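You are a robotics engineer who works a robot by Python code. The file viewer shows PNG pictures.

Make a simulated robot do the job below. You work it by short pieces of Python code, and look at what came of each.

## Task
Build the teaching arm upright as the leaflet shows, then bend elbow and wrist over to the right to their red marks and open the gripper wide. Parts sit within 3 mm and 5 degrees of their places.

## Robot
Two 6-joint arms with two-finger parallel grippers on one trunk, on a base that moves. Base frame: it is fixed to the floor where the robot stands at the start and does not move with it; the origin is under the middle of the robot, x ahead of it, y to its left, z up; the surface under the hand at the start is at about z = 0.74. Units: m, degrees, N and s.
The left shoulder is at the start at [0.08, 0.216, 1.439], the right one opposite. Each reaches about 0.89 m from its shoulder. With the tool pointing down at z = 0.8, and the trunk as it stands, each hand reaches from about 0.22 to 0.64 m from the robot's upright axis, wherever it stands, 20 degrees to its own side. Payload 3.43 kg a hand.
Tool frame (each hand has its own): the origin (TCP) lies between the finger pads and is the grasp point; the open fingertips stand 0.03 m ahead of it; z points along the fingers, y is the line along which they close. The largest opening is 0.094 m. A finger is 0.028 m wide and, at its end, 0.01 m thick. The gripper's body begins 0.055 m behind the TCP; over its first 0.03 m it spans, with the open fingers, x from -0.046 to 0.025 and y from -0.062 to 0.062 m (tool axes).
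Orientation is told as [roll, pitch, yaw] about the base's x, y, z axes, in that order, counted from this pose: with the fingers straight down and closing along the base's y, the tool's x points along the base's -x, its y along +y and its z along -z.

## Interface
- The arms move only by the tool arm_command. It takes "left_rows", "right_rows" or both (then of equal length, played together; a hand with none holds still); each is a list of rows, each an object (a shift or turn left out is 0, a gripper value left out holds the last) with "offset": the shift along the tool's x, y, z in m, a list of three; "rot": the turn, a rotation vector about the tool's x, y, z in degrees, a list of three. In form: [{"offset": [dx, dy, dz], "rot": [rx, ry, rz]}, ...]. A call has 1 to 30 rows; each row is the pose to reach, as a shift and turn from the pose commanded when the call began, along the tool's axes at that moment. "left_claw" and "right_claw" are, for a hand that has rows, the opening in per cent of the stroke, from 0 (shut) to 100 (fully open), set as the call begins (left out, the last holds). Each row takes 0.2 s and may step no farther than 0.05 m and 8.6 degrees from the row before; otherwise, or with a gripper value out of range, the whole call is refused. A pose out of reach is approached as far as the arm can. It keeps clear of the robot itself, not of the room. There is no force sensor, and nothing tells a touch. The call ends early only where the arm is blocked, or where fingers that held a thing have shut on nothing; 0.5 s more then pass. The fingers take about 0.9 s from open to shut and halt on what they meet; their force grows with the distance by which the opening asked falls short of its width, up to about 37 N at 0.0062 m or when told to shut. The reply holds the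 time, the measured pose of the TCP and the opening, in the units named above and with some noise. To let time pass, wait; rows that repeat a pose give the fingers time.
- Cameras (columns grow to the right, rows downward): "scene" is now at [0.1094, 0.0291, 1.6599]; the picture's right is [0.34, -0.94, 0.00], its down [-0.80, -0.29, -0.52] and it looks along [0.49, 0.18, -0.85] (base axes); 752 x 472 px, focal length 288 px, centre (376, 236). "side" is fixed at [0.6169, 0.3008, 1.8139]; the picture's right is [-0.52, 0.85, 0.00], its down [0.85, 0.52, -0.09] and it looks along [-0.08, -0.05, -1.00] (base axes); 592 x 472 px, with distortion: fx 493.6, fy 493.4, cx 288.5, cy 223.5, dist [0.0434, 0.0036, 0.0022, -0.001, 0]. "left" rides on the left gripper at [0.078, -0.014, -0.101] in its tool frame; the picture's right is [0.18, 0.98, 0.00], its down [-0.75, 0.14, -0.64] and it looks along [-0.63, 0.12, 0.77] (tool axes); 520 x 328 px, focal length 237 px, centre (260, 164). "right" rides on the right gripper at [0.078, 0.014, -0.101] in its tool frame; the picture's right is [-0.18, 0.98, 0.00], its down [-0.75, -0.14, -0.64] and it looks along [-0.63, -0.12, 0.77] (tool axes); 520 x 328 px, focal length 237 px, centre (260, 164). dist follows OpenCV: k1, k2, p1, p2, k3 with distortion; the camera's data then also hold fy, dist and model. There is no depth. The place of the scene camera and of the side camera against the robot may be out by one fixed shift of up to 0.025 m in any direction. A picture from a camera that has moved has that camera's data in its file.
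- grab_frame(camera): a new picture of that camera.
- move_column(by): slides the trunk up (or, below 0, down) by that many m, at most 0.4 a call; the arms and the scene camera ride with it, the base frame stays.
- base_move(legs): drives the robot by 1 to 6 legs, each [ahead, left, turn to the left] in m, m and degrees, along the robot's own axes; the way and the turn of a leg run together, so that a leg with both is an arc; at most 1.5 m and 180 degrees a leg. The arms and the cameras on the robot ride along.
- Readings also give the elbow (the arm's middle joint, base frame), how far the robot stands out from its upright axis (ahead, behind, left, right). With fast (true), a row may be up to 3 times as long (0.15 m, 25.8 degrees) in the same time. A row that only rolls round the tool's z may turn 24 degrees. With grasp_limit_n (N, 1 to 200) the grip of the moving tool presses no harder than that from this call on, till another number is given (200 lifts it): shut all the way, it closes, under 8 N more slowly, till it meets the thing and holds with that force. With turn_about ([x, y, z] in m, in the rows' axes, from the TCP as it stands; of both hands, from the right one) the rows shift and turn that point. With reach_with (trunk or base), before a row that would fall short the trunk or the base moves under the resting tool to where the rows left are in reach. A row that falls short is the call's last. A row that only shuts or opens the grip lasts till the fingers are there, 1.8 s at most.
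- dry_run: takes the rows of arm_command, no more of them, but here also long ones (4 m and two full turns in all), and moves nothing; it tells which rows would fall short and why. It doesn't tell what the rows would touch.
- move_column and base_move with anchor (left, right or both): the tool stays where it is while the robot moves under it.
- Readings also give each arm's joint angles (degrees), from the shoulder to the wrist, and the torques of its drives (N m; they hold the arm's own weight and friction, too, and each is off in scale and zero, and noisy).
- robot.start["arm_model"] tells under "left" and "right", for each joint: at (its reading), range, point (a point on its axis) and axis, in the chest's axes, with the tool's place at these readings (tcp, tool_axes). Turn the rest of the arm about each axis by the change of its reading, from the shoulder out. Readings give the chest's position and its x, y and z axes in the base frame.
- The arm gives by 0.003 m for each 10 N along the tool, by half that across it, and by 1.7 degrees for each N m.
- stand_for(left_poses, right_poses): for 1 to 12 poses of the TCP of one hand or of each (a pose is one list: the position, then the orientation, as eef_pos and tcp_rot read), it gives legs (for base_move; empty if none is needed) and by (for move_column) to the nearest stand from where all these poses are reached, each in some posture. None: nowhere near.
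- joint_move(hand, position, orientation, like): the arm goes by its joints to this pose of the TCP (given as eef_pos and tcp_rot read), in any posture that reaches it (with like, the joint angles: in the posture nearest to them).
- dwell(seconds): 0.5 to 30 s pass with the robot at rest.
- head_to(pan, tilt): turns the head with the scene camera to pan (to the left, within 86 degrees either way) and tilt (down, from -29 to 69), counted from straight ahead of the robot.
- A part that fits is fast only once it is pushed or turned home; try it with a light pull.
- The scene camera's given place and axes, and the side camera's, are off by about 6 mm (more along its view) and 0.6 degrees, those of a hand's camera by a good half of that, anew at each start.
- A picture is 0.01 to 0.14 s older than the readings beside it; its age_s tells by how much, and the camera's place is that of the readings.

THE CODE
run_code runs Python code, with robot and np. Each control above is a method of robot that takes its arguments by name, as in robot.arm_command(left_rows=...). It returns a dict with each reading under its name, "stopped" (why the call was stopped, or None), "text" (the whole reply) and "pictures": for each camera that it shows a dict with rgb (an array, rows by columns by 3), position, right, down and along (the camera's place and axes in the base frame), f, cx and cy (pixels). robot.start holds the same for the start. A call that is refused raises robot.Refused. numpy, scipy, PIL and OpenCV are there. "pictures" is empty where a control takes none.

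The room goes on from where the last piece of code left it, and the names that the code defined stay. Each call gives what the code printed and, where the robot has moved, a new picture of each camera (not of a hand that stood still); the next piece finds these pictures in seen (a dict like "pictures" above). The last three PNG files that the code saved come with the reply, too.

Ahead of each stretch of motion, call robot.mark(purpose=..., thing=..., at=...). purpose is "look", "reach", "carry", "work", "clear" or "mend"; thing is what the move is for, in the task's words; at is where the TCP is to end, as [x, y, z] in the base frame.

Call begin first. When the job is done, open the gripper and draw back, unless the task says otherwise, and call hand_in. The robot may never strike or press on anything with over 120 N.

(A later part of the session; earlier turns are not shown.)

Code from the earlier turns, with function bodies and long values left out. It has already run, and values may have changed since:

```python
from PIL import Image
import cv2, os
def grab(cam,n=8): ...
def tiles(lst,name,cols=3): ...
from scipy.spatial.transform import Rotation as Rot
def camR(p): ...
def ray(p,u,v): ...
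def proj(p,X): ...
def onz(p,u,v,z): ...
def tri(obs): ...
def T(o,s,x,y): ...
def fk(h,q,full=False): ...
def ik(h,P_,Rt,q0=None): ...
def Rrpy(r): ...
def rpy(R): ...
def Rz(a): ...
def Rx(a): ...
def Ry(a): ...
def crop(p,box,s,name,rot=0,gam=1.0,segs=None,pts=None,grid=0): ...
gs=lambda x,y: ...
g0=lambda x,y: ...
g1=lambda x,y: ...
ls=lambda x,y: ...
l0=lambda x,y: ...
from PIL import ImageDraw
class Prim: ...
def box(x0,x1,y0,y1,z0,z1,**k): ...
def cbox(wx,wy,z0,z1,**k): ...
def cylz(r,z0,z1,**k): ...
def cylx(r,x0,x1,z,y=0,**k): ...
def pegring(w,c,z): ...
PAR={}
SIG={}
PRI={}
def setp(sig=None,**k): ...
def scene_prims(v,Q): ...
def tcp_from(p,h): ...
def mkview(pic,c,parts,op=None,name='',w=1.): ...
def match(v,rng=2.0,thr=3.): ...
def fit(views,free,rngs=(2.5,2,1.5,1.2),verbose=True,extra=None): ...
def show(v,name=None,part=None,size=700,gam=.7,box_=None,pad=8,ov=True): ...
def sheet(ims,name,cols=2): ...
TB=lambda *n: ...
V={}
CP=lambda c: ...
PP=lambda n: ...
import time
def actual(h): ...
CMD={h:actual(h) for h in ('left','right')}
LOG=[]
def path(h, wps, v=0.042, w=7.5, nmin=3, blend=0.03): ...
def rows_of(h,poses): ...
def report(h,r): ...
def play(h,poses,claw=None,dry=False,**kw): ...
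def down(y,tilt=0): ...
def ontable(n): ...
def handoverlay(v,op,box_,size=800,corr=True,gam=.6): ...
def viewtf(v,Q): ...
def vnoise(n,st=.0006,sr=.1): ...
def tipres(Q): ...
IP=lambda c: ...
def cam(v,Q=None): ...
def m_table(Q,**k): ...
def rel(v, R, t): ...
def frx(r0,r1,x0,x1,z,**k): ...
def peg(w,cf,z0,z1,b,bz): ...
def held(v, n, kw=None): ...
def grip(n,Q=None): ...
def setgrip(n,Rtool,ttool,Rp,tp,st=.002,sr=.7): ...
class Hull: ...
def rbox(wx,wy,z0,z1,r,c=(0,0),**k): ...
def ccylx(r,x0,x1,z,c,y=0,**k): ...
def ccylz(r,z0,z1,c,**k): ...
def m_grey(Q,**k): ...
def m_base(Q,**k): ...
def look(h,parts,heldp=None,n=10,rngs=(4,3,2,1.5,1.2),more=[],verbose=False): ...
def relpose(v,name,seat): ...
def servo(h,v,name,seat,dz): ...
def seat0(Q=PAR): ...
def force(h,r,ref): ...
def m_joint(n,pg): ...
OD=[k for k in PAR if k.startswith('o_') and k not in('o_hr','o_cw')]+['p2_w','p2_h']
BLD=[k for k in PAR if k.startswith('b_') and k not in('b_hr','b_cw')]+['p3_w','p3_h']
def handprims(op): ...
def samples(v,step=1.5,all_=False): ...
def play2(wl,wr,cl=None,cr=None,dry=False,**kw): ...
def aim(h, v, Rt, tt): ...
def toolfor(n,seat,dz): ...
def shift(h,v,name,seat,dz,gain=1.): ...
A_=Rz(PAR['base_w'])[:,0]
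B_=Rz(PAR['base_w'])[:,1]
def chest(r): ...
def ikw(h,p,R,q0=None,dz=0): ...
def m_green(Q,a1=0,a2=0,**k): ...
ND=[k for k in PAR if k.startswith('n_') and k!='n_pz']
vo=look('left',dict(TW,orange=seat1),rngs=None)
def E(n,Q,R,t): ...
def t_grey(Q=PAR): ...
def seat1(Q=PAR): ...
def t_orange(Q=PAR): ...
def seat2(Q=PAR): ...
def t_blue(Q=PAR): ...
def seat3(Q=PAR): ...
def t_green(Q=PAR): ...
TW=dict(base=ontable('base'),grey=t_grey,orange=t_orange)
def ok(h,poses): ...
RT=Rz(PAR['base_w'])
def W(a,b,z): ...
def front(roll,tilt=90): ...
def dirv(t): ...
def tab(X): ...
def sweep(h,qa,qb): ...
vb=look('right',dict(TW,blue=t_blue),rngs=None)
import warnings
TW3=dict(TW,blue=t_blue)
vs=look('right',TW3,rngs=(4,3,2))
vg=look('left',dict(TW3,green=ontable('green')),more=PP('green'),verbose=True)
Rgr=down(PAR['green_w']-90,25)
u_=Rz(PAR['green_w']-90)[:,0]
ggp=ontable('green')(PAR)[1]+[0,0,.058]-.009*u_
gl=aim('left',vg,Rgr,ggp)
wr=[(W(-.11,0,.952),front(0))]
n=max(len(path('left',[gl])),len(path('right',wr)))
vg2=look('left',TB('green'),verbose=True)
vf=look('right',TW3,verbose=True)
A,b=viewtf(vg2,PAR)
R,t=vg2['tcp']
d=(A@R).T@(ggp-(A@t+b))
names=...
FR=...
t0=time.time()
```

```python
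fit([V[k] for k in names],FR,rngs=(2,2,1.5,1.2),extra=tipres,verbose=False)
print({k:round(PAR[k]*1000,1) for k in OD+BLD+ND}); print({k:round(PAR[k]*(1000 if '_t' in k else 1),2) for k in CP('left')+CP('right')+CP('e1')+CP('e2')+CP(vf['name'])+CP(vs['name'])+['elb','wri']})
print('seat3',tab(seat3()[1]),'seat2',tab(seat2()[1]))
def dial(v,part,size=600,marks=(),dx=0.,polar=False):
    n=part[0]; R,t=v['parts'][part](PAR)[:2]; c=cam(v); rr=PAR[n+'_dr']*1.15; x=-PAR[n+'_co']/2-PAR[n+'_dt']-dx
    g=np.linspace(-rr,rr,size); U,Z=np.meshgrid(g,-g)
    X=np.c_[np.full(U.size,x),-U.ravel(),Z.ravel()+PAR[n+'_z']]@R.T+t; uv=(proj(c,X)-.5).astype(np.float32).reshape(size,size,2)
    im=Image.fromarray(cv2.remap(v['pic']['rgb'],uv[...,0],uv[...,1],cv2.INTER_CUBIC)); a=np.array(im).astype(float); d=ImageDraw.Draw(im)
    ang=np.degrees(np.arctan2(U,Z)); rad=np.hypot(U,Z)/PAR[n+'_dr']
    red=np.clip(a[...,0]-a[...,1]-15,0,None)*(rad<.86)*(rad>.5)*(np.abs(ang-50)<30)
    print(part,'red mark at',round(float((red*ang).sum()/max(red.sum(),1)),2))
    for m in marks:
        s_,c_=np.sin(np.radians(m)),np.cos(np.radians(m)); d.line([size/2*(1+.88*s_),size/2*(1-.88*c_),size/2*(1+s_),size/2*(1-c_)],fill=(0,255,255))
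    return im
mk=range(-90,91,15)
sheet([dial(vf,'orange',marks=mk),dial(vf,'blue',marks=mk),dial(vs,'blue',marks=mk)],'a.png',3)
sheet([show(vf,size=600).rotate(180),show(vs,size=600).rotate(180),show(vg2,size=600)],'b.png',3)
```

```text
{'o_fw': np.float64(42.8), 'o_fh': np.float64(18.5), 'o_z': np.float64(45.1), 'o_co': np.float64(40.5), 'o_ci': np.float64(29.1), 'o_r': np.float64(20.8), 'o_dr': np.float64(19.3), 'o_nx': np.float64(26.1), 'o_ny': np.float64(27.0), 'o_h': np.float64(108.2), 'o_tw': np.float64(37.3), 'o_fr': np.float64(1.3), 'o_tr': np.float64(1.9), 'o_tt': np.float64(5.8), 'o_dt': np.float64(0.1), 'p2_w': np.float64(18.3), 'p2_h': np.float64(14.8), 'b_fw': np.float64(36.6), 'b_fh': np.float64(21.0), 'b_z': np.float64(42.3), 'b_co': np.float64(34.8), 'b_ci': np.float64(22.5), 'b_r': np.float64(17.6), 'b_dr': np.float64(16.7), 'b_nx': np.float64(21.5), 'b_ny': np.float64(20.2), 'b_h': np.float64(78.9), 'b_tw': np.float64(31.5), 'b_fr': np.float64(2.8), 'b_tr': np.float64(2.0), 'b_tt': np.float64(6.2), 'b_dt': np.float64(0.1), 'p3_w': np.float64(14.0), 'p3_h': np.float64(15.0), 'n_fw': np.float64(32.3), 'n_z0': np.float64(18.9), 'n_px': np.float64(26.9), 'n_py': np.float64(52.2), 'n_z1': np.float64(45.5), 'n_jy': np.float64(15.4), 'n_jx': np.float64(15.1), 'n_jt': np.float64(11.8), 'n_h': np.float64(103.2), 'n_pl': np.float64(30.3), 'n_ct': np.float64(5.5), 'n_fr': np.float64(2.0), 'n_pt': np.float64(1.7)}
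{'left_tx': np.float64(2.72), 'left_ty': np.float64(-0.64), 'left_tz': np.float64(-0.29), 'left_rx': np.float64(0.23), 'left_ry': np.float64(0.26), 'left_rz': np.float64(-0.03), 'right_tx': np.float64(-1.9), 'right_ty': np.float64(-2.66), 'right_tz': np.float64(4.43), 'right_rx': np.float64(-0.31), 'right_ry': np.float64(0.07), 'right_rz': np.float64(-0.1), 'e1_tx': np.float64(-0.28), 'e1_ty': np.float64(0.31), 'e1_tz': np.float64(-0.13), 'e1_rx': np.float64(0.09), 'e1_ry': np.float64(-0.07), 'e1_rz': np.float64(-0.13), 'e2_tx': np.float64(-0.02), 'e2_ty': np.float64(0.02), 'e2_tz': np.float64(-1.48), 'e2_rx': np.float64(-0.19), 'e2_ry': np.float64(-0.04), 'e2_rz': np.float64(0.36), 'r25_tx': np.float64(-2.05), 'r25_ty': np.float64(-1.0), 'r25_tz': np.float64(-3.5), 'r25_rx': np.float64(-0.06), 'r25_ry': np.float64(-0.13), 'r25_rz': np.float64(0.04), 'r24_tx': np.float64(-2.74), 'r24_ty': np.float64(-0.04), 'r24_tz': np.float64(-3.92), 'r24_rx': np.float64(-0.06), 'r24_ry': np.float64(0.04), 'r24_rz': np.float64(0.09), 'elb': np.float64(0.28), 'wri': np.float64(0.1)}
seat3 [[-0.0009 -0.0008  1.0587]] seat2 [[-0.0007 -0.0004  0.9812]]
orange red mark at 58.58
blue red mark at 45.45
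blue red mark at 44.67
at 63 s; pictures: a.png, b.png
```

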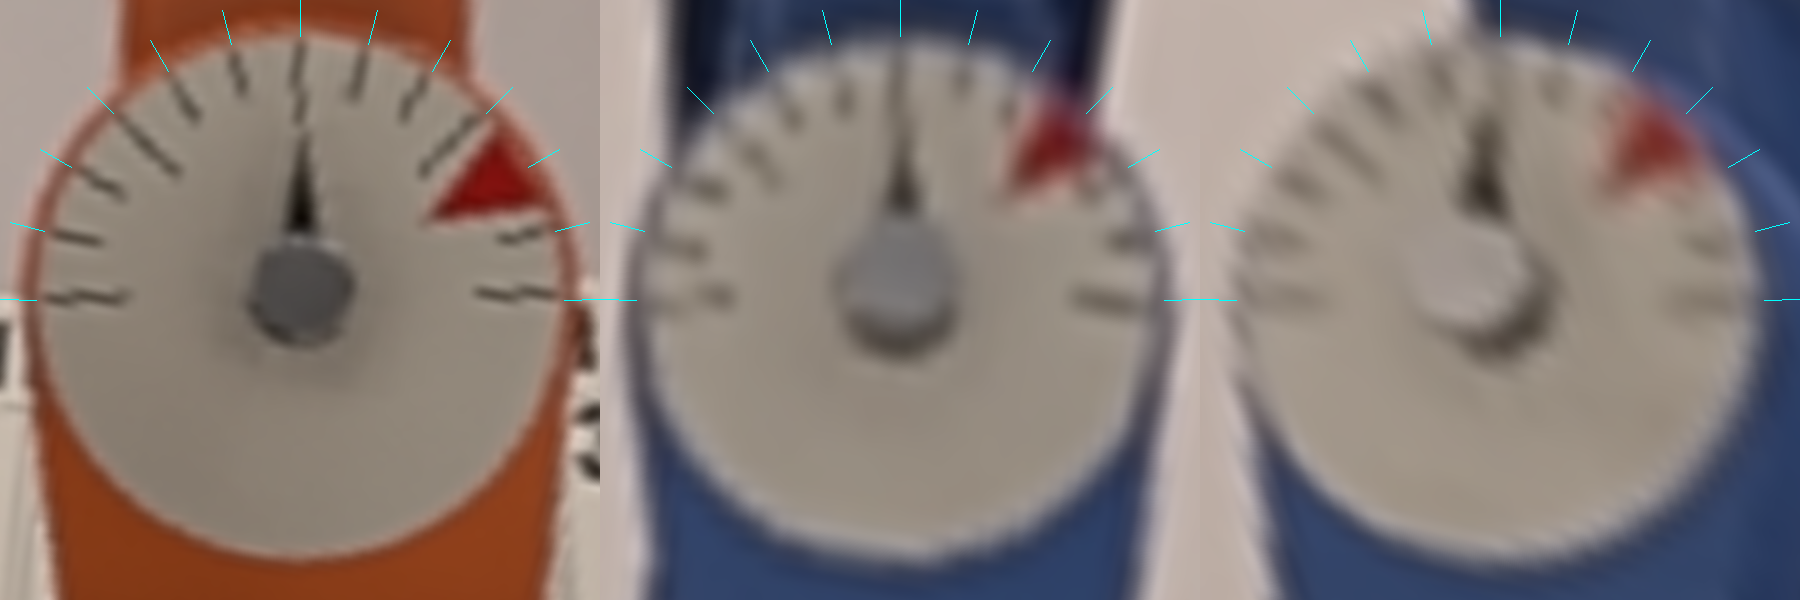

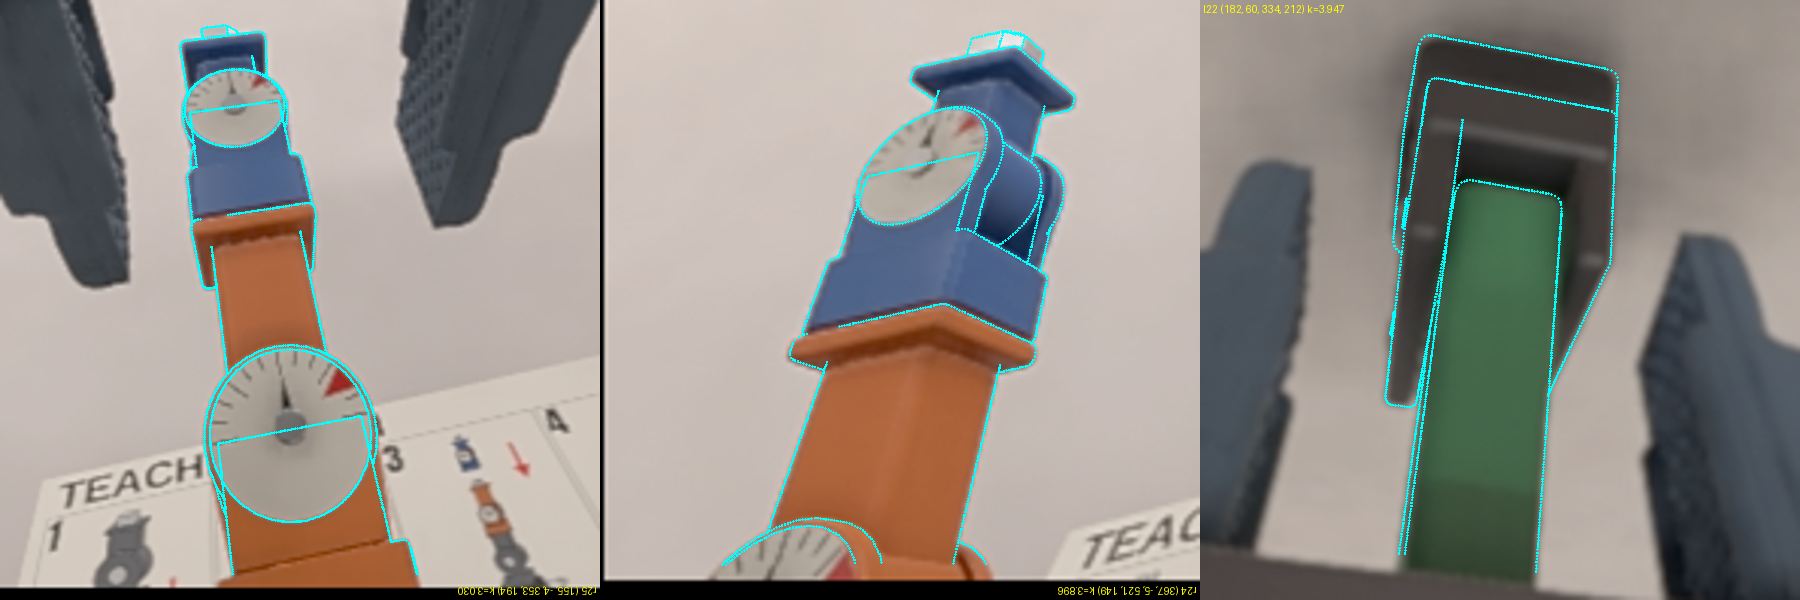

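```python
A,b=viewtf(vg2,PAR); R,t=vg2['tcp']; setgrip('gN',A@R,A@t+b,*ontable('green')(PAR),st=.001,sr=.4)
v=look('left',{},('green','gN'),verbose=True)
for k in CP('gN'): PRI[k]=PAR[k]
hov,Rh=toolfor('gN',seat3(),.026); print(tab(hov),rpy(Rh)); hov=hov+[.001,.001,0]
p0,R_=CMD['left']
ps=path('left',[(p0+[0,0,.04],R_),(W(-.04,.17,1.11),down(-48,25)),(hov+.02*B_+[0,0,.012],Rz(3)@Rh),(hov,Rh)],v=.042,blend=.02)
ok('left',ps)
robot.mark(purpose='carry',thing='green gripper part of the teaching arm',at=(hov-[0,0,.026]).tolist())
r=play('left',ps)
v=look('left',TW3,('green','gN'),rngs=(5,4,3,2,1.5,1.2),verbose=True); relpose(v,'green',seat3())
v2=look('right',TW3); v2['parts']['green']=v['parts']['green']
sheet([show(v,size=700),show(v,size=700,ov=False),show(v2,size=700,part='blue,green').rotate(180),show(v2,size=700,part='blue,green',ov=False).rotate(180)],'a.png')
```

```text
l23_tx=-0.00(1.10); l23_ty=-0.00(1.10); l23_tz=-0.00(1.10); l23_rx=-0.00(0.10); l23_ry=-0.00(0.10); l23_rz=-0.00(0.10); gN_tx=-0.37(0.18); gN_ty=0.20(0.07); gN_tz=-0.27(0.32); gN_rx=0.09(0.11); gN_ry=0.17(0.19); gN_rz=0.05(0.17)
[('l23', 287, 0.21)]
[[-0.0011  0.0081  1.1418]] [ -0.2076 -24.6683 -81.151 ]
16 every row is in reach
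left t 67.0 stopped None | cmd [0.6895 0.3518 1.1418] [ -0.21 -24.67 -81.15] | act [0.6863 0.349  1.1446] [ -0.35 -24.99 -81.17] | read [0.686, 0.3501, 1.1441] [-0.3, -24.8, -81.1] open 0.0273
   q [-11.2, 28.8, 0.0, 91.2, 26.6, -112.7, -66.4] tau [0.34, 16.27, -0.28, 6.63, 0.55, 0.34, 0.05]
l24_tx=0.24(0.18); l24_ty=2.56(0.32); l24_tz=-1.47(0.38); l24_rx=0.05(0.10); l24_ry=-0.13(0.08); l24_rz=-0.04(0.09); gN_tx=-0.33(0.18); gN_ty=0.21(0.05); gN_tz=0.01(0.30); gN_rx=0.31(0.10); gN_ry=-0.01(0.20); gN_rz=0.14(0.10)
[('l24', 473, 0.2)]
l24 green vs seat mm [-2.01  0.54 27.17] deg [-0.47  0.14 -0.29] | view corr mm [np.float64(0.2), np.float64(2.6), np.float64(-1.5)]
at 67 s; pictures: scene, left, side, a.png
```

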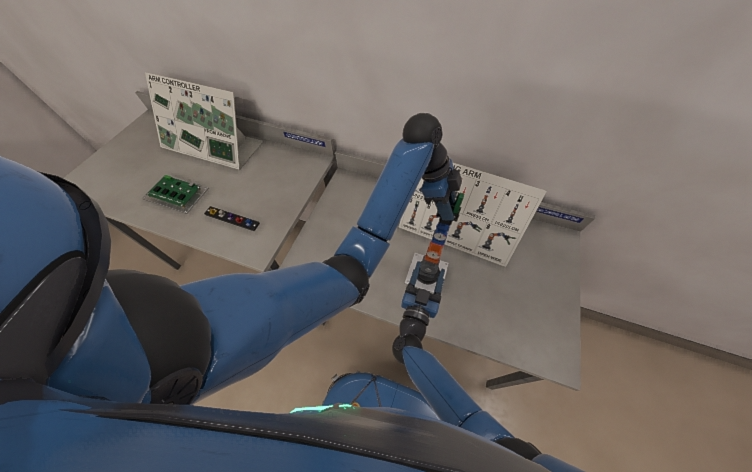

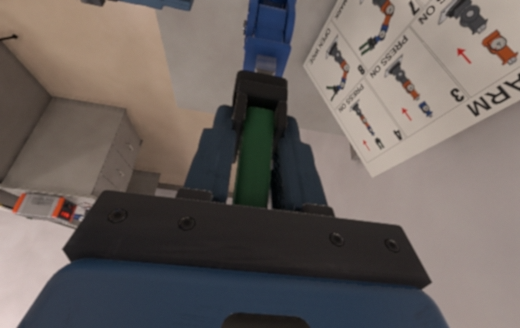

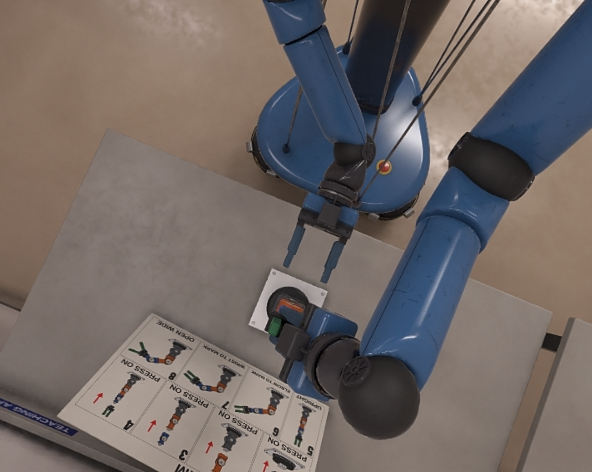

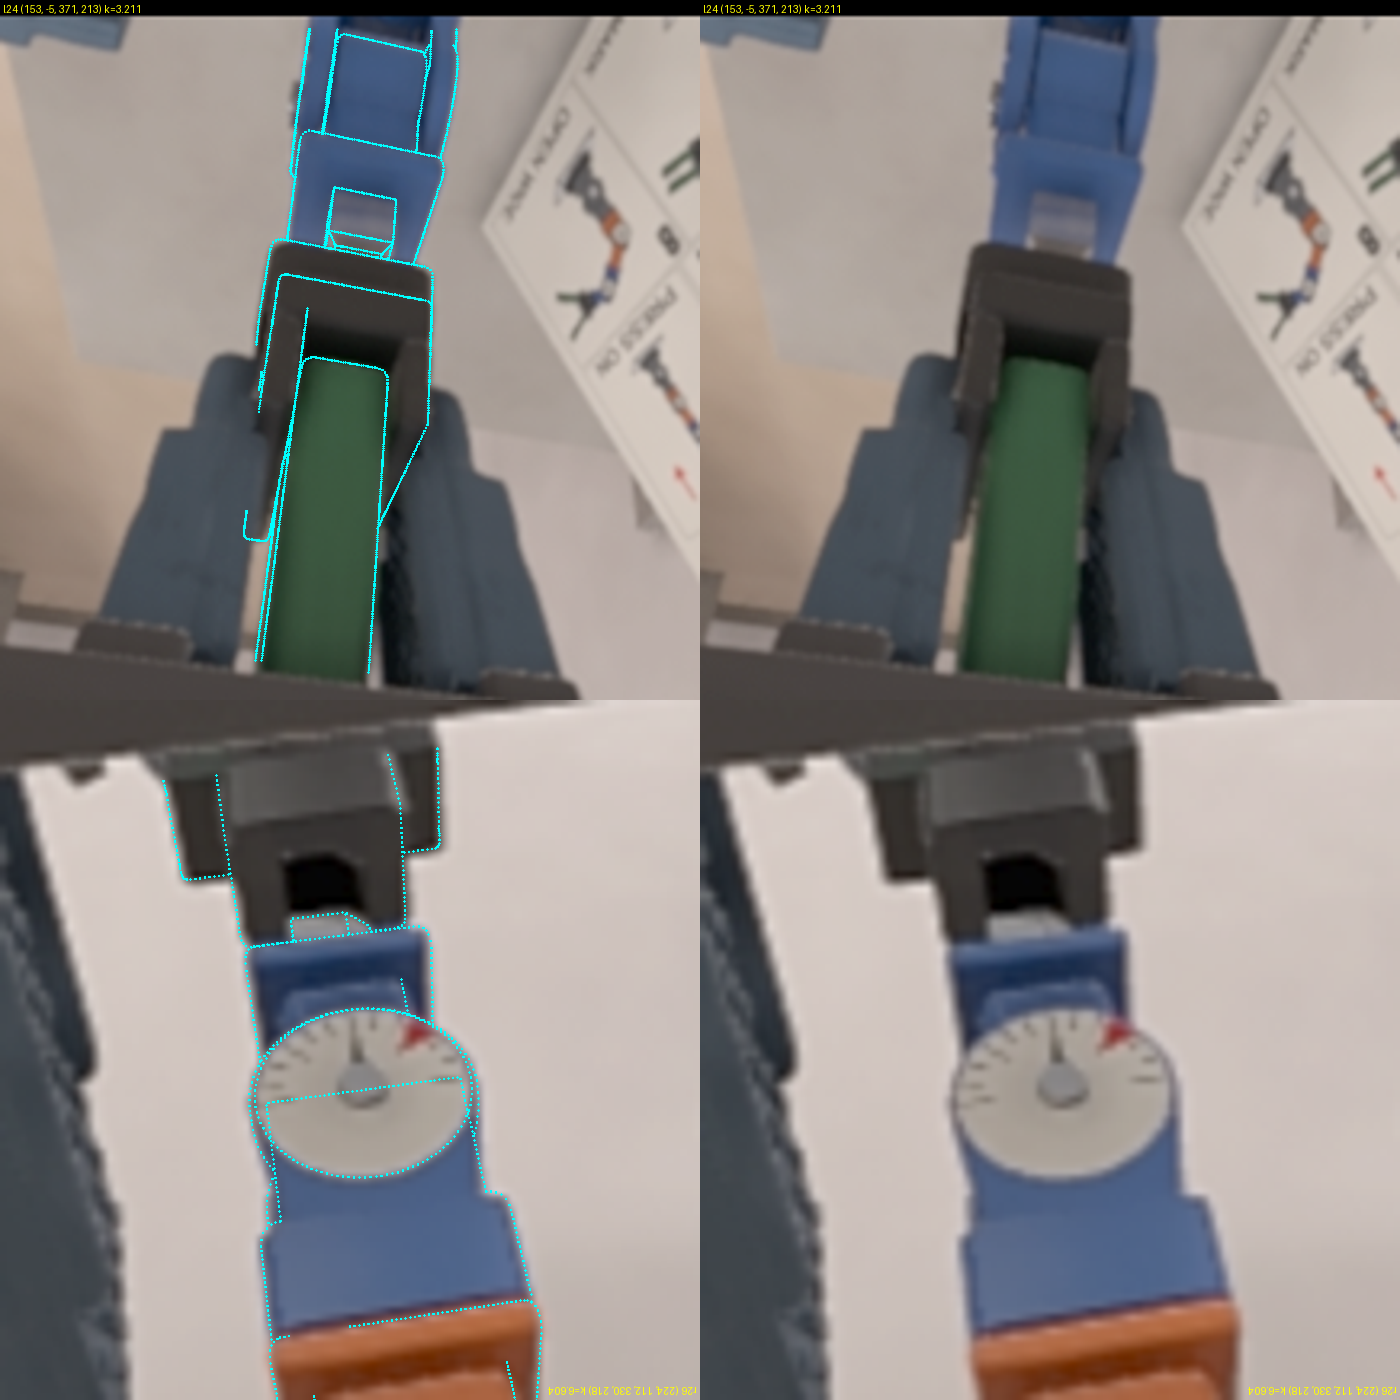

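```python
def look2(more=[]):
    v=look('left',TW3,('green','gN')); v2=look('right',TW3); v2['parts']['green']=v['parts']['green']
    fit([v,v2],CP(v['name'])+CP(v2['name'])+CP('gN')+list(more),rngs=(2,1.5,1.2),verbose=False); d,e=relpose(v,'green',seat3()); print('   elb,wri',PAR['elb'],PAR['wri'],grip('gN')[1]); return v,v2,d
v,v2,d=look2()
r=play('left',path('left',[shift('left',v,'green',seat3(),.017,gain=.9)],nmin=2))
v,v2,d=look2()
```

```text
l25 green vs seat mm [-1.92  0.02 26.35] deg [-0.45  0.22 -0.33] | view corr mm [np.float64(0.4), np.float64(2.3), np.float64(-2.1)]
   elb,wri 0.279725750930225 0.10426541339518305 [0.0154 0.0001 0.0564]
left t 67.6 stopped None | cmd [0.6912 0.3521 1.1325] [ -0.21 -24.67 -81.15] | act [0.6903 0.3497 1.134 ] [ -0.4  -25.11 -81.12] | read [0.6898, 0.35, 1.1344] [-0.4, -25.0, -81.2] open 0.0273
   q [-11.2, 28.6, 0.0, 89.5, 26.4, -111.0, -67.3] tau [0.14, 16.39, -0.29, 6.18, 0.38, 0.38, -0.03]
l26 green vs seat mm [ 1.24 -0.32 15.63] deg [-0.6   0.35 -0.26] | view corr mm [np.float64(-0.3), np.float64(2.1), np.float64(-2.0)]
   elb,wri 0.279725750930225 0.10426541339518305 [0.0153 0.0001 0.0565]
at 68 s; pictures: scene, right, left, side
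```

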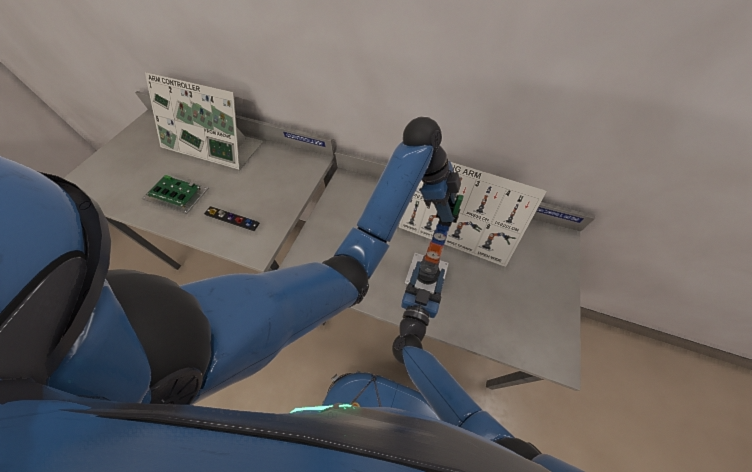

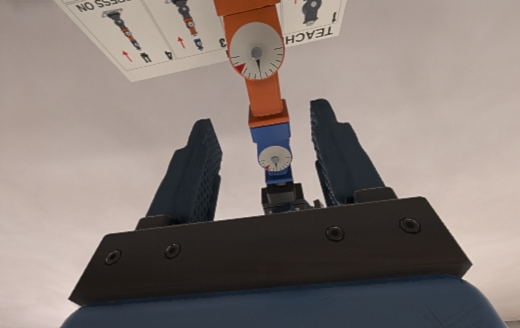

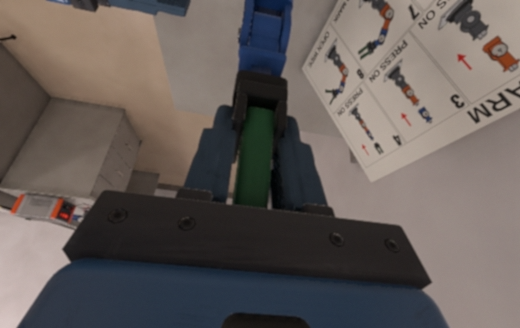

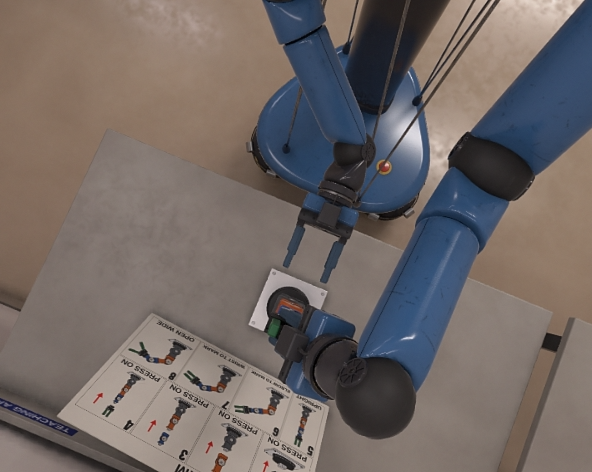

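```python
ref=np.mean([x[1]['left_joint torques'] for x in LOG[-2:]],0)
pn,Rn=shift('left',v,'green',seat3(),0,gain=.7)
robot.mark(purpose='work',thing='press the green gripper part onto the blue peg',at=pn.tolist())
r=play('left',[(pn+[0,0,z],Rn) for z in (.0148,.013,.010,.006,.001,-.002)]); force('left',r,ref)
v,v2,d=look2(['elb','wri'])
sheet([show(v,size=700),show(v2,size=700,part='blue,green',ov=False).rotate(180)],'a.png')
```

```text
left t 69.1 stopped None | cmd [0.6904 0.3522 1.1148] [ -0.21 -24.67 -81.15] | act [0.6899 0.351  1.1183] [ -0.29 -24.99 -81.12] | read [0.6891, 0.3519, 1.1202] [-0.2, -25.0, -81.3] open 0.0273
   q [-11.0, 27.6, 0.0, 88.2, 26.0, -108.9, -68.5] tau [-0.15, 14.2, -0.53, 5.43, 0.02, 0.31, -0.02]
   force on tool (ahead,left,up) [-0.5 -0.3  4.2] dtau [-0.39 -2.13 -0.97 -0.44 -0.05 -0.03]
l27 green vs seat mm [0.25 0.57 0.79] deg [ 0.14  0.29 -0.23] | view corr mm [np.float64(-1.0), np.float64(1.3), np.float64(-1.1)]
   elb,wri 0.22325024864879964 -0.07315670765598012 [0.0157 0.0001 0.0564]
at 69 s; pictures: scene, right, left, side, a.png
```

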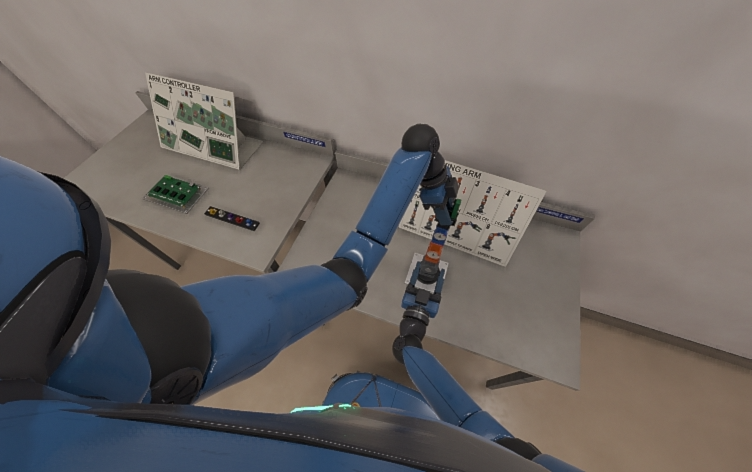

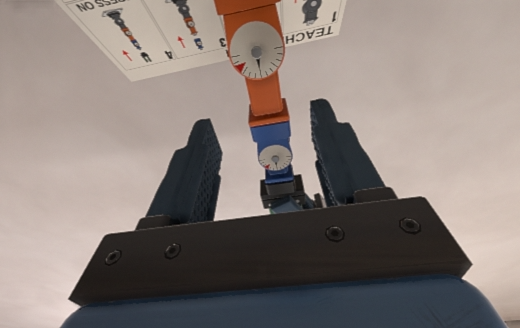

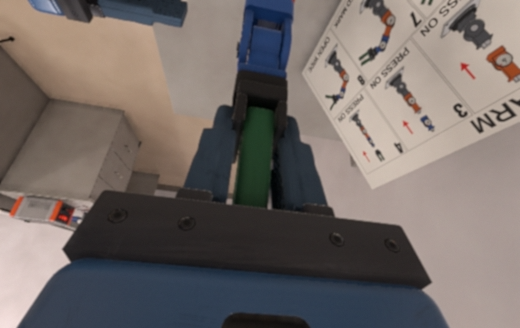

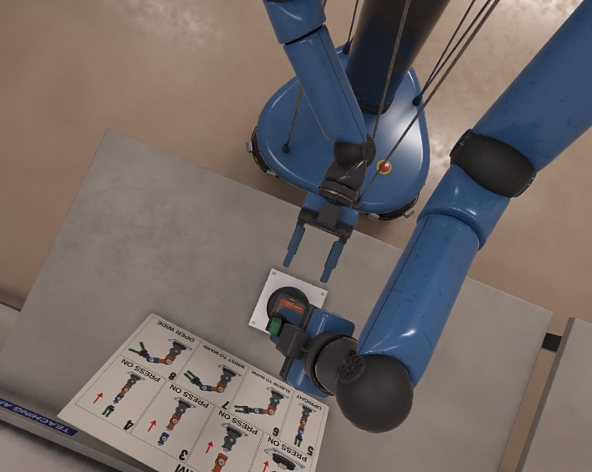

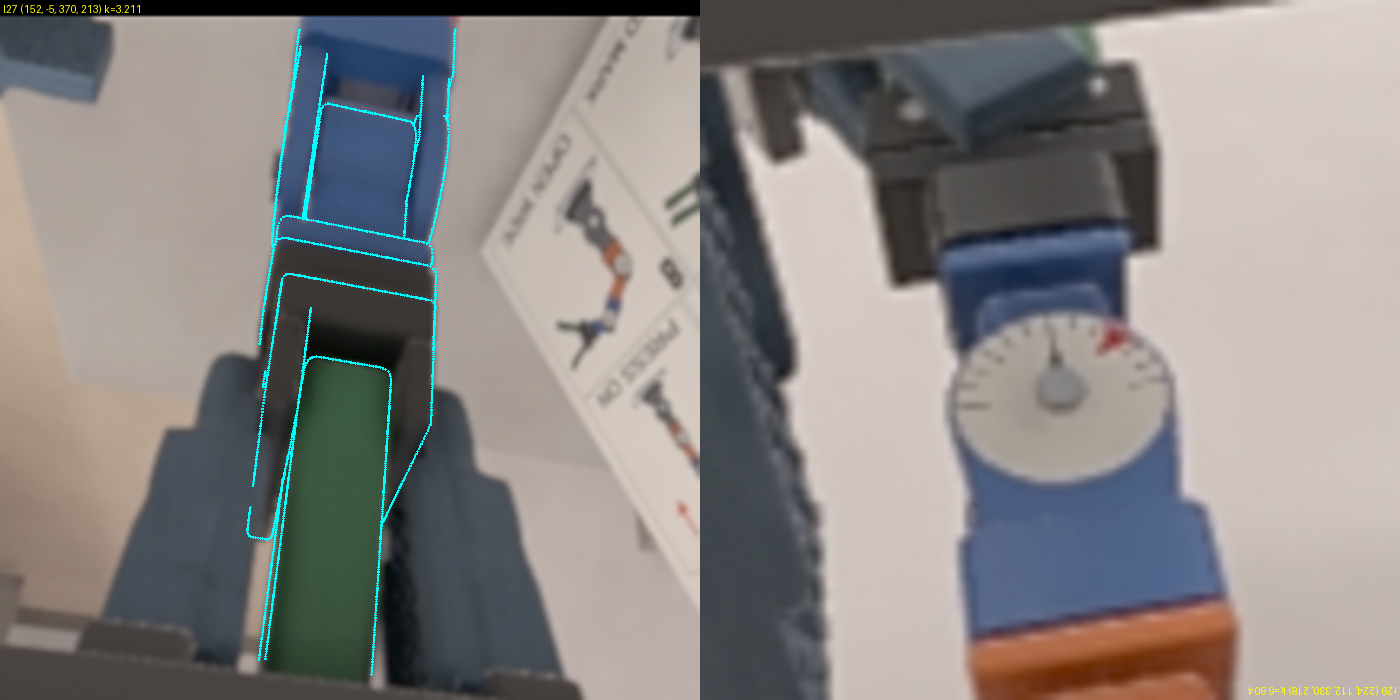

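```python
r=play('left',path('left',[(pn+[0,0,-.008]-.0007*B_-.0004*A_,Rn)],v=.004)); force('left',r,ref)
v,v2,d1=look2(['elb','wri'])
robot.mark(purpose='work',thing='try the green gripper part with a light pull',at=pn.tolist())
r=play('left',path('left',[(pn+[0,0,.0022],Rn)],v=.008)); force('left',r,ref)
v,v2,d2=look2(['elb','wri'])
sheet([show(v,size=700),show(v2,size=700,part='blue,green',ov=False).rotate(180)],'a.png')
```

```text
left t 70.1 stopped None | cmd [0.6901 0.3515 1.1088] [ -0.21 -24.67 -81.15] | act [0.6899 0.3497 1.1194] [ -0.27 -25.   -81.18] | read [0.6892, 0.35, 1.1188] [-0.3, -25.0, -81.3] open 0.0273
   q [-11.1, 27.7, 0.0, 87.7, 26.0, -108.7, -68.7] tau [-0.89, 9.46, -0.18, 2.11, -0.69, 0.41, -0.04]
   force on tool (ahead,left,up) [-2.2  1.2 15.1] dtau [-1.13 -6.87 -4.3  -1.16  0.05 -0.05]
l28 green vs seat mm [0.04 0.09 0.8 ] deg [ 0.68  0.28 -0.26] | view corr mm [np.float64(-1.3), np.float64(2.5), np.float64(-2.3)]
   elb,wri 0.3472829590719888 -0.9053715129872395 [0.0156 0.0001 0.0564]
left t 70.9 stopped None | cmd [0.6904 0.3522 1.119 ] [ -0.21 -24.67 -81.15] | act [0.6892 0.3505 1.1178] [ -0.52 -24.85 -81.  ] | read [0.6897, 0.3497, 1.1189] [-0.5, -24.8, -81.1] open 0.0273
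   q [-11.2, 27.7, 0.0, 88.2, 25.8, -109.1, -68.4] tau [-0.71, 18.68, -0.17, 7.84, 0.78, 0.75, 0.13]
   force on tool (ahead,left,up) [-1.2  1.  -3.5] dtau [-0.95  2.35  1.44  0.32  0.39  0.12]
l29 green vs seat mm [ 0.22  0.11 -0.2 ] deg [ 0.52  0.46 -0.19] | view corr mm [np.float64(-0.2), np.float64(1.6), np.float64(-1.6)]
   elb,wri 0.34491135416019575 -0.6842491490737848 [0.0155 0.0001 0.0564]
at 71 s; pictures: scene, right, side, a.png
```

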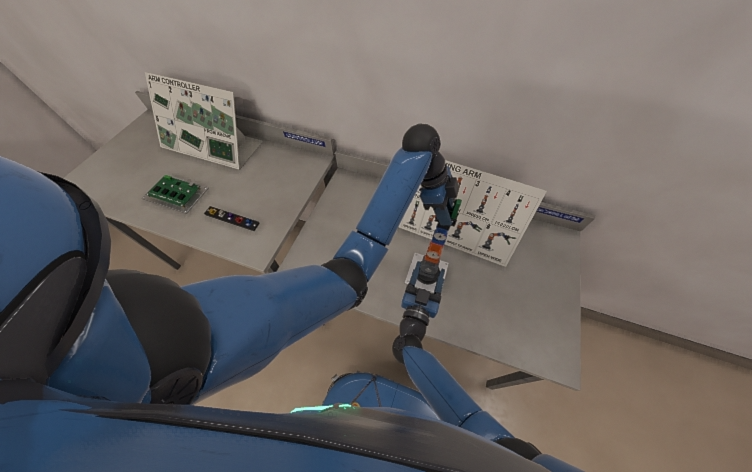

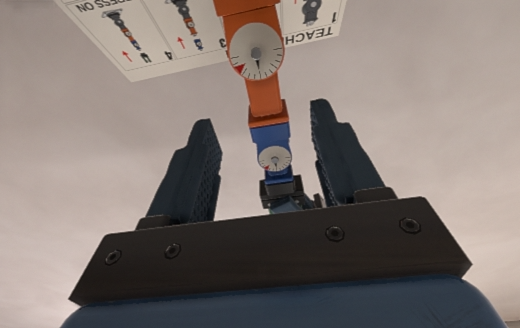

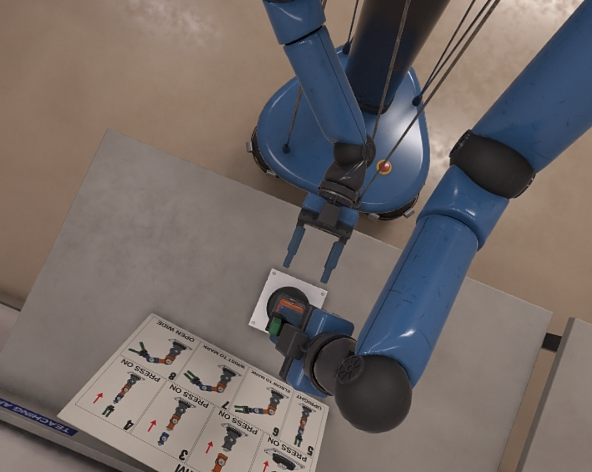

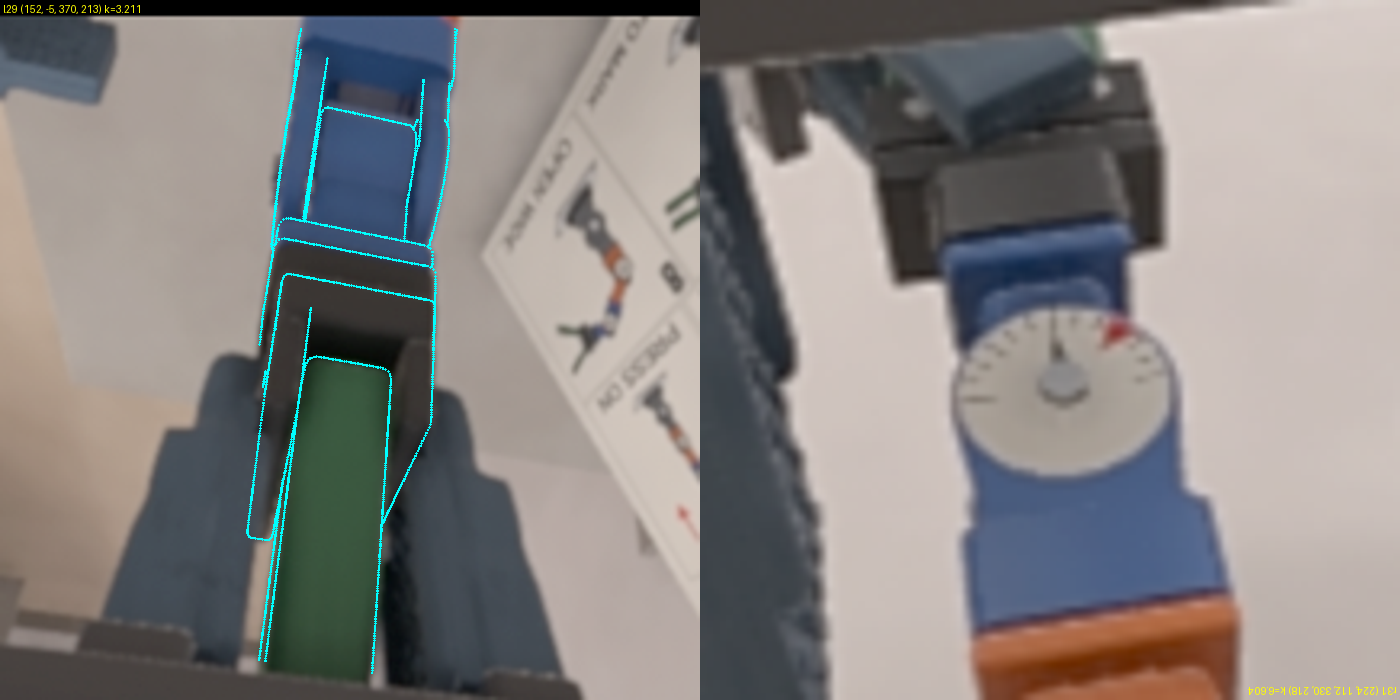

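```python
r=play('left',[(pn+[0,0,.0042],Rn)]); force('left',r,ref)
v,v2,d3=look2(['elb','wri'])
sheet([show(V[k],size=450,box_=(235,35,305,105),ov=False,gam=.5) for k in ('l27','l28','l29',v['name'])],'a.png',4)
```

```text
left t 71.4 stopped None | cmd [0.6904 0.3522 1.121 ] [ -0.21 -24.67 -81.15] | act [0.6893 0.3504 1.1179] [ -0.56 -24.78 -80.99] | read [0.6898, 0.3507, 1.1194] [-0.6, -24.6, -81.1] open 0.0273
   q [-11.2, 27.6, 0.0, 88.4, 25.8, -109.2, -68.3] tau [-0.43, 21.04, -0.36, 9.86, 1.18, 1.02, 0.11]
   force on tool (ahead,left,up) [-1.6  1.2 -8.6] dtau [-0.67  4.71  3.46  0.71  0.66  0.1 ]
l30 green vs seat mm [ 0.22  0.1  -0.29] deg [ 0.67  0.51 -0.21] | view corr mm [np.float64(-0.3), np.float64(1.6), np.float64(-1.8)]
   elb,wri 0.3227114981212808 -0.7069052668303225 [0.0155 0.0001 0.0564]
at 71 s; pictures: scene, right, side, a.png
```

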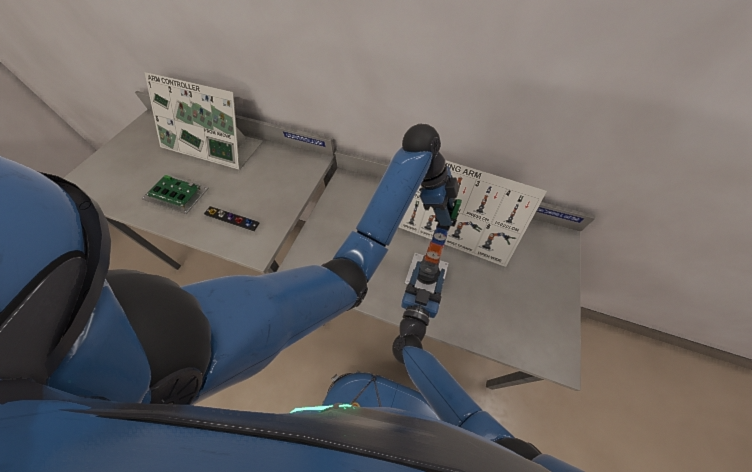

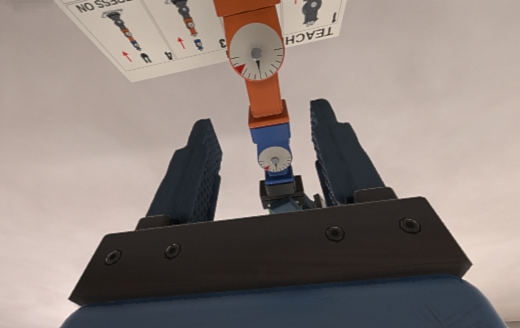

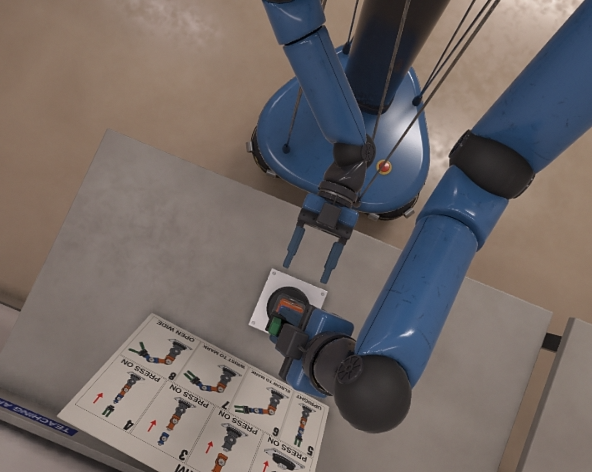

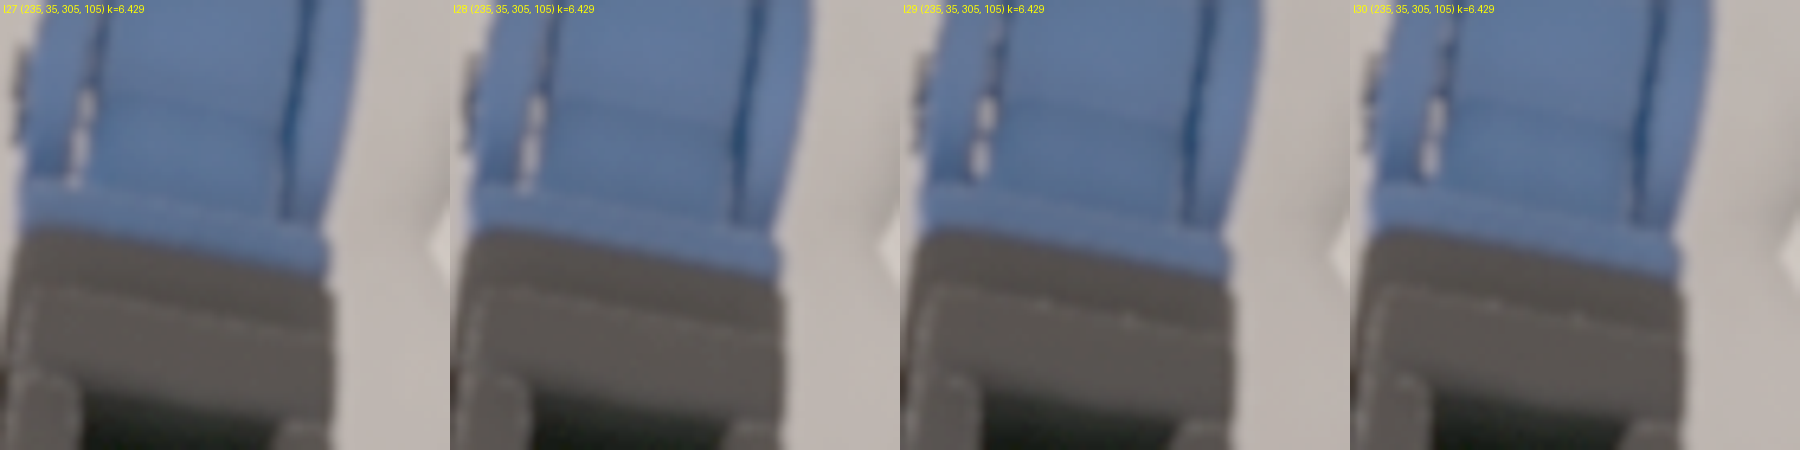

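```python
park=W(-.05,.25,1.07)
robot.mark(purpose='clear',thing='green gripper part of the teaching arm',at=park.tolist())
r=play('left',[(pn+[0,0,.001],Rn)],claw=60); assert r['left_opening']>.05
p0,R_=CMD['left']
ps=path('left',[(p0+.06*B_+[0,0,.015],R_),(park,down(-60,25))],v=.035,blend=.02); ok('left',ps)
r=play('left',ps)
TW4=dict(TW3,green=t_green)
LOG.append(('right',r,None,None,None))
vf=look('right',TW4,more=['elb','wri']); vl=look('left',TW4,rngs=(4,3,2))
V['s8']=mkview(grab('side',5),'side',dict(TW4),name='s8')
fit([vf,vl,V['s8']],CP(vf['name'])+CP(vl['name'])+CP('e3')+['elb','wri','jaw1','jaw2'],rngs=(2,1.5,1.2))
sheet([show(vf,size=600).rotate(180),show(vl,size=600).rotate(180),show(V['s8'],size=600)],'a.png',3)
```

```text
left t 72.6 stopped None | cmd [0.6904 0.3522 1.1178] [ -0.21 -24.67 -81.15] | act [0.6889 0.3495 1.1176] [ -0.28 -24.67 -81.13] | read [0.6894, 0.3506, 1.1187] [-0.3, -24.6, -81.3] open 0.0562
   q [-11.3, 27.6, 0.0, 88.4, 25.7, -109.1, -68.4] tau [-0.48, 15.58, -0.23, 6.65, 0.46, 0.17, 0.1]
10 every row is in reach
left t 74.9 stopped None | cmd [0.6032 0.5823 1.07  ] [  0. -25. -60.] | act [0.602  0.5808 1.0719] [ -0.3  -24.99 -60.19] | read [0.6024, 0.5809, 1.0711] [-0.2, -25.0, -60.2] open 0.0562
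   q [18.7, 14.7, 0.0, 99.2, 26.8, -110.7, -77.1] tau [-0.19, 12.78, -0.13, 6.1, 0.42, 0.24, 0.06]
r33_tx=-1.42(0.19); r33_ty=0.53(0.15); r33_tz=-3.95(0.11); r33_rx=0.03(0.05); r33_ry=-0.04(0.08); r33_rz=0.05(0.09); l31_tx=0.28(0.45); l31_ty=1.08(0.55); l31_tz=-1.70(0.46); l31_rx=0.11(0.07); l31_ry=0.05(0.05); l31_rz=0.04(0.08); e3_tx=0.11(0.15); e3_ty=-0.12(0.20); e3_tz=-0.52(0.20); e3_rx=0.05(0.22); e3_ry=-0.33(0.17); e3_rz=-0.00(0.20); elb=0.31(0.08); wri=-0.39(0.24); jaw1=0.28(0.33); jaw2=1.16(0.34)
[('r33', 605, 0.16), ('l31', 442, 0.22), ('s8', 759, 0.2)]
at 75 s; pictures: scene, right, left, side, a.png
```

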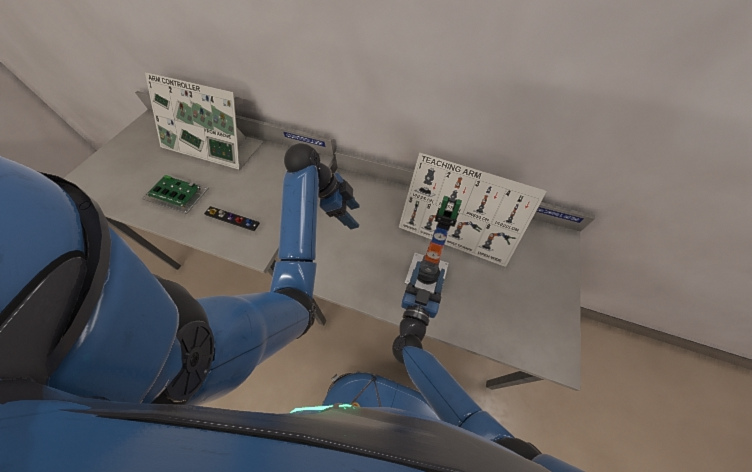

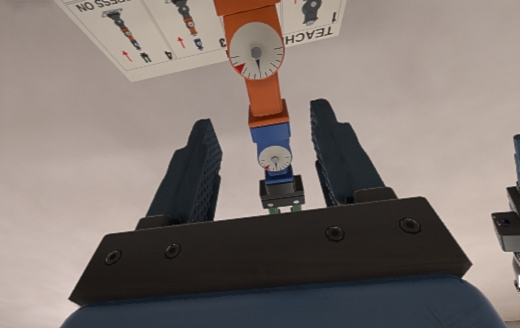

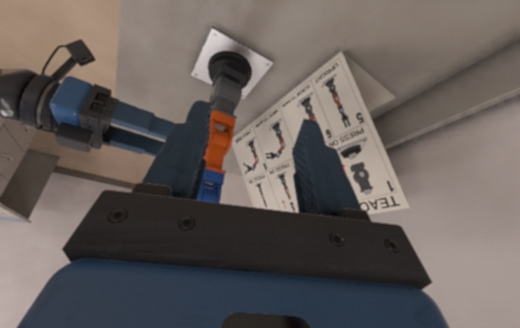

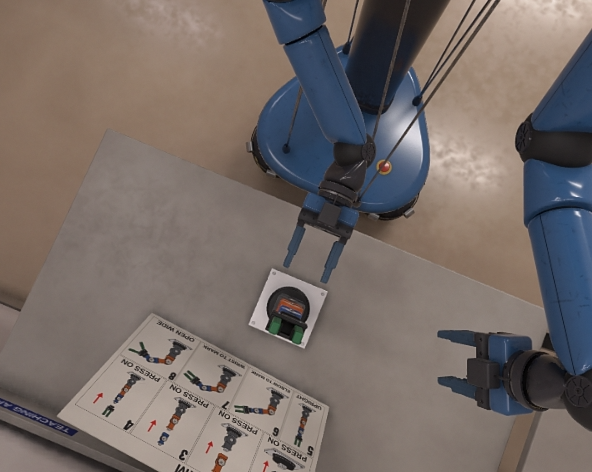

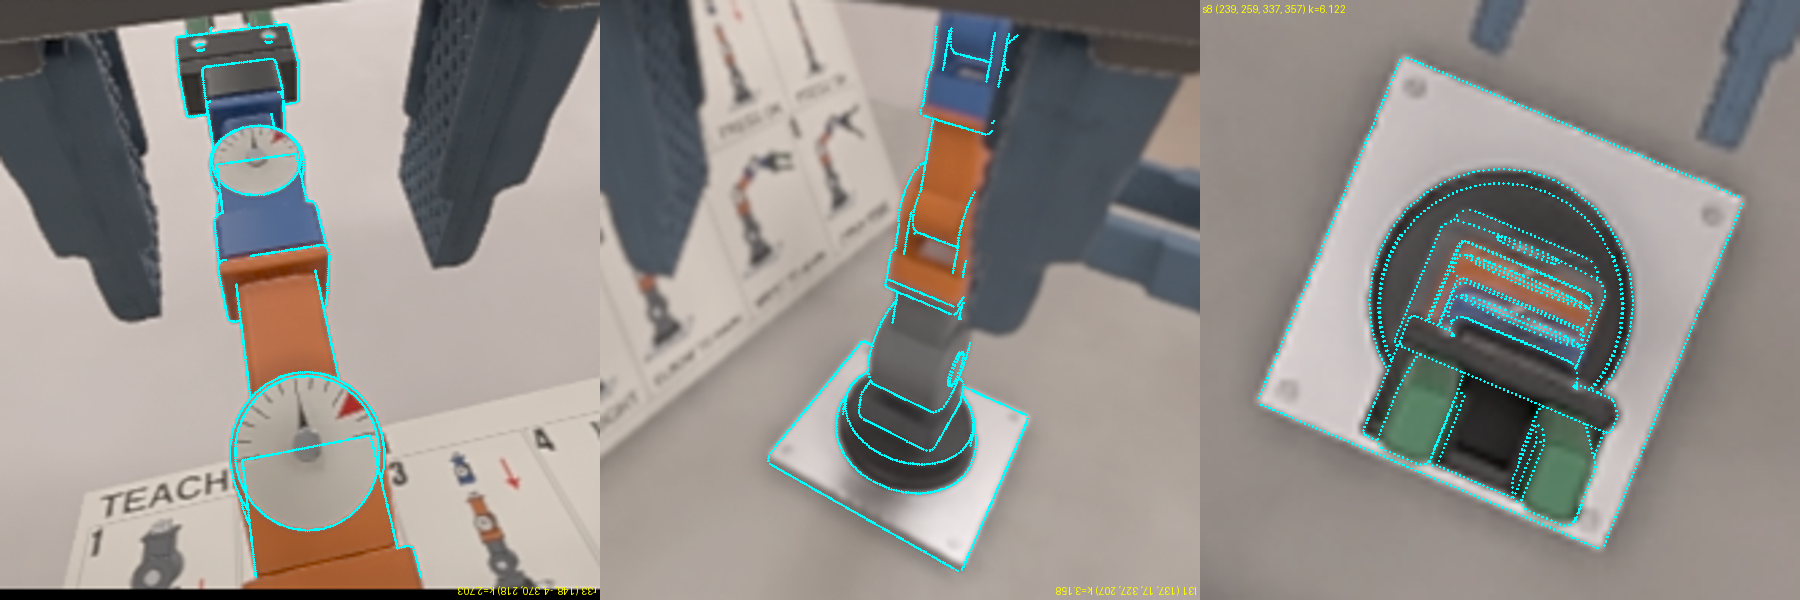

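```python
def report(h,r):
    p,R=actual(h)
    print(h,'t',r['time_s'],'stopped',r['stopped'],'| cmd',tab(CMD[h][0])[0],'| act',tab(p)[0],'rot err',np.degrees(Rot.from_matrix(RT.T@R@CMD[h][1].T@RT).as_rotvec()).round(2),'open',r[h+'_opening'])
    print('   q',r[h+'_joint angles'],'tau',r[h+'_joint torques'])
    LOG.append((h,r,p,R,CMD[h]))
def hinge_e(Q=PAR): R,t,_=t_orange(Q); return R,t+R@[0,0,Q['o_z']]
def hinge_w(Q=PAR): R,t,_=t_blue(Q); return R,t+R@[0,0,Q['b_z']]
F0=down(0,90)
def truetool(v): A,b=viewtf(v,PAR); R,t=v['tcp']; return A@R,A@t+b
Re,he=hinge_e(); Rl=Re@Rx(PAR['elb']); ge=he+Rl@[-.015,0,.038]
g=aim('right',vf,Rl@F0,ge); ps=path('right',[g],v=.03); ok('right',ps)
robot.mark(purpose='reach',thing='elbow of the teaching arm',at=ge.tolist())
r=play('right',ps,claw=50)
v=look('right',TW3,verbose=True); R,t=truetool(v); print('grasp pt in tool',R.T@(ge-t),'hinge in tool',R.T@(he-t))
sheet([show(v,size=800).rotate(180),dial(v,'orange',size=800,marks=mk)],'a.png')
```

```text
6 every row is in reach
right t 76.5 stopped None | cmd [-0.0168  0.0008  0.9608] | act [-0.0143  0.0004  0.9613] rot err [-0.17 -0.26 -0.05] open 0.0467
   q [-41.3, 11.6, 0.0, 47.5, 59.7, 49.9, -47.5] tau [-0.77, 10.03, -0.3, 7.61, -0.56, 0.85, 0.03]
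r34_tx=-2.40(0.06); r34_ty=-2.35(0.02); r34_tz=-4.06(0.03); r34_rx=0.13(0.04); r34_ry=-0.14(0.07); r34_rz=0.10(0.08)
[('r34', 550, 0.17)]
grasp pt in tool [0.0011 0.0014 0.0013] hinge in tool [0.0391 0.0015 0.0162]
orange red mark at 59.12
at 76 s; pictures: scene, right, side, a.png
```

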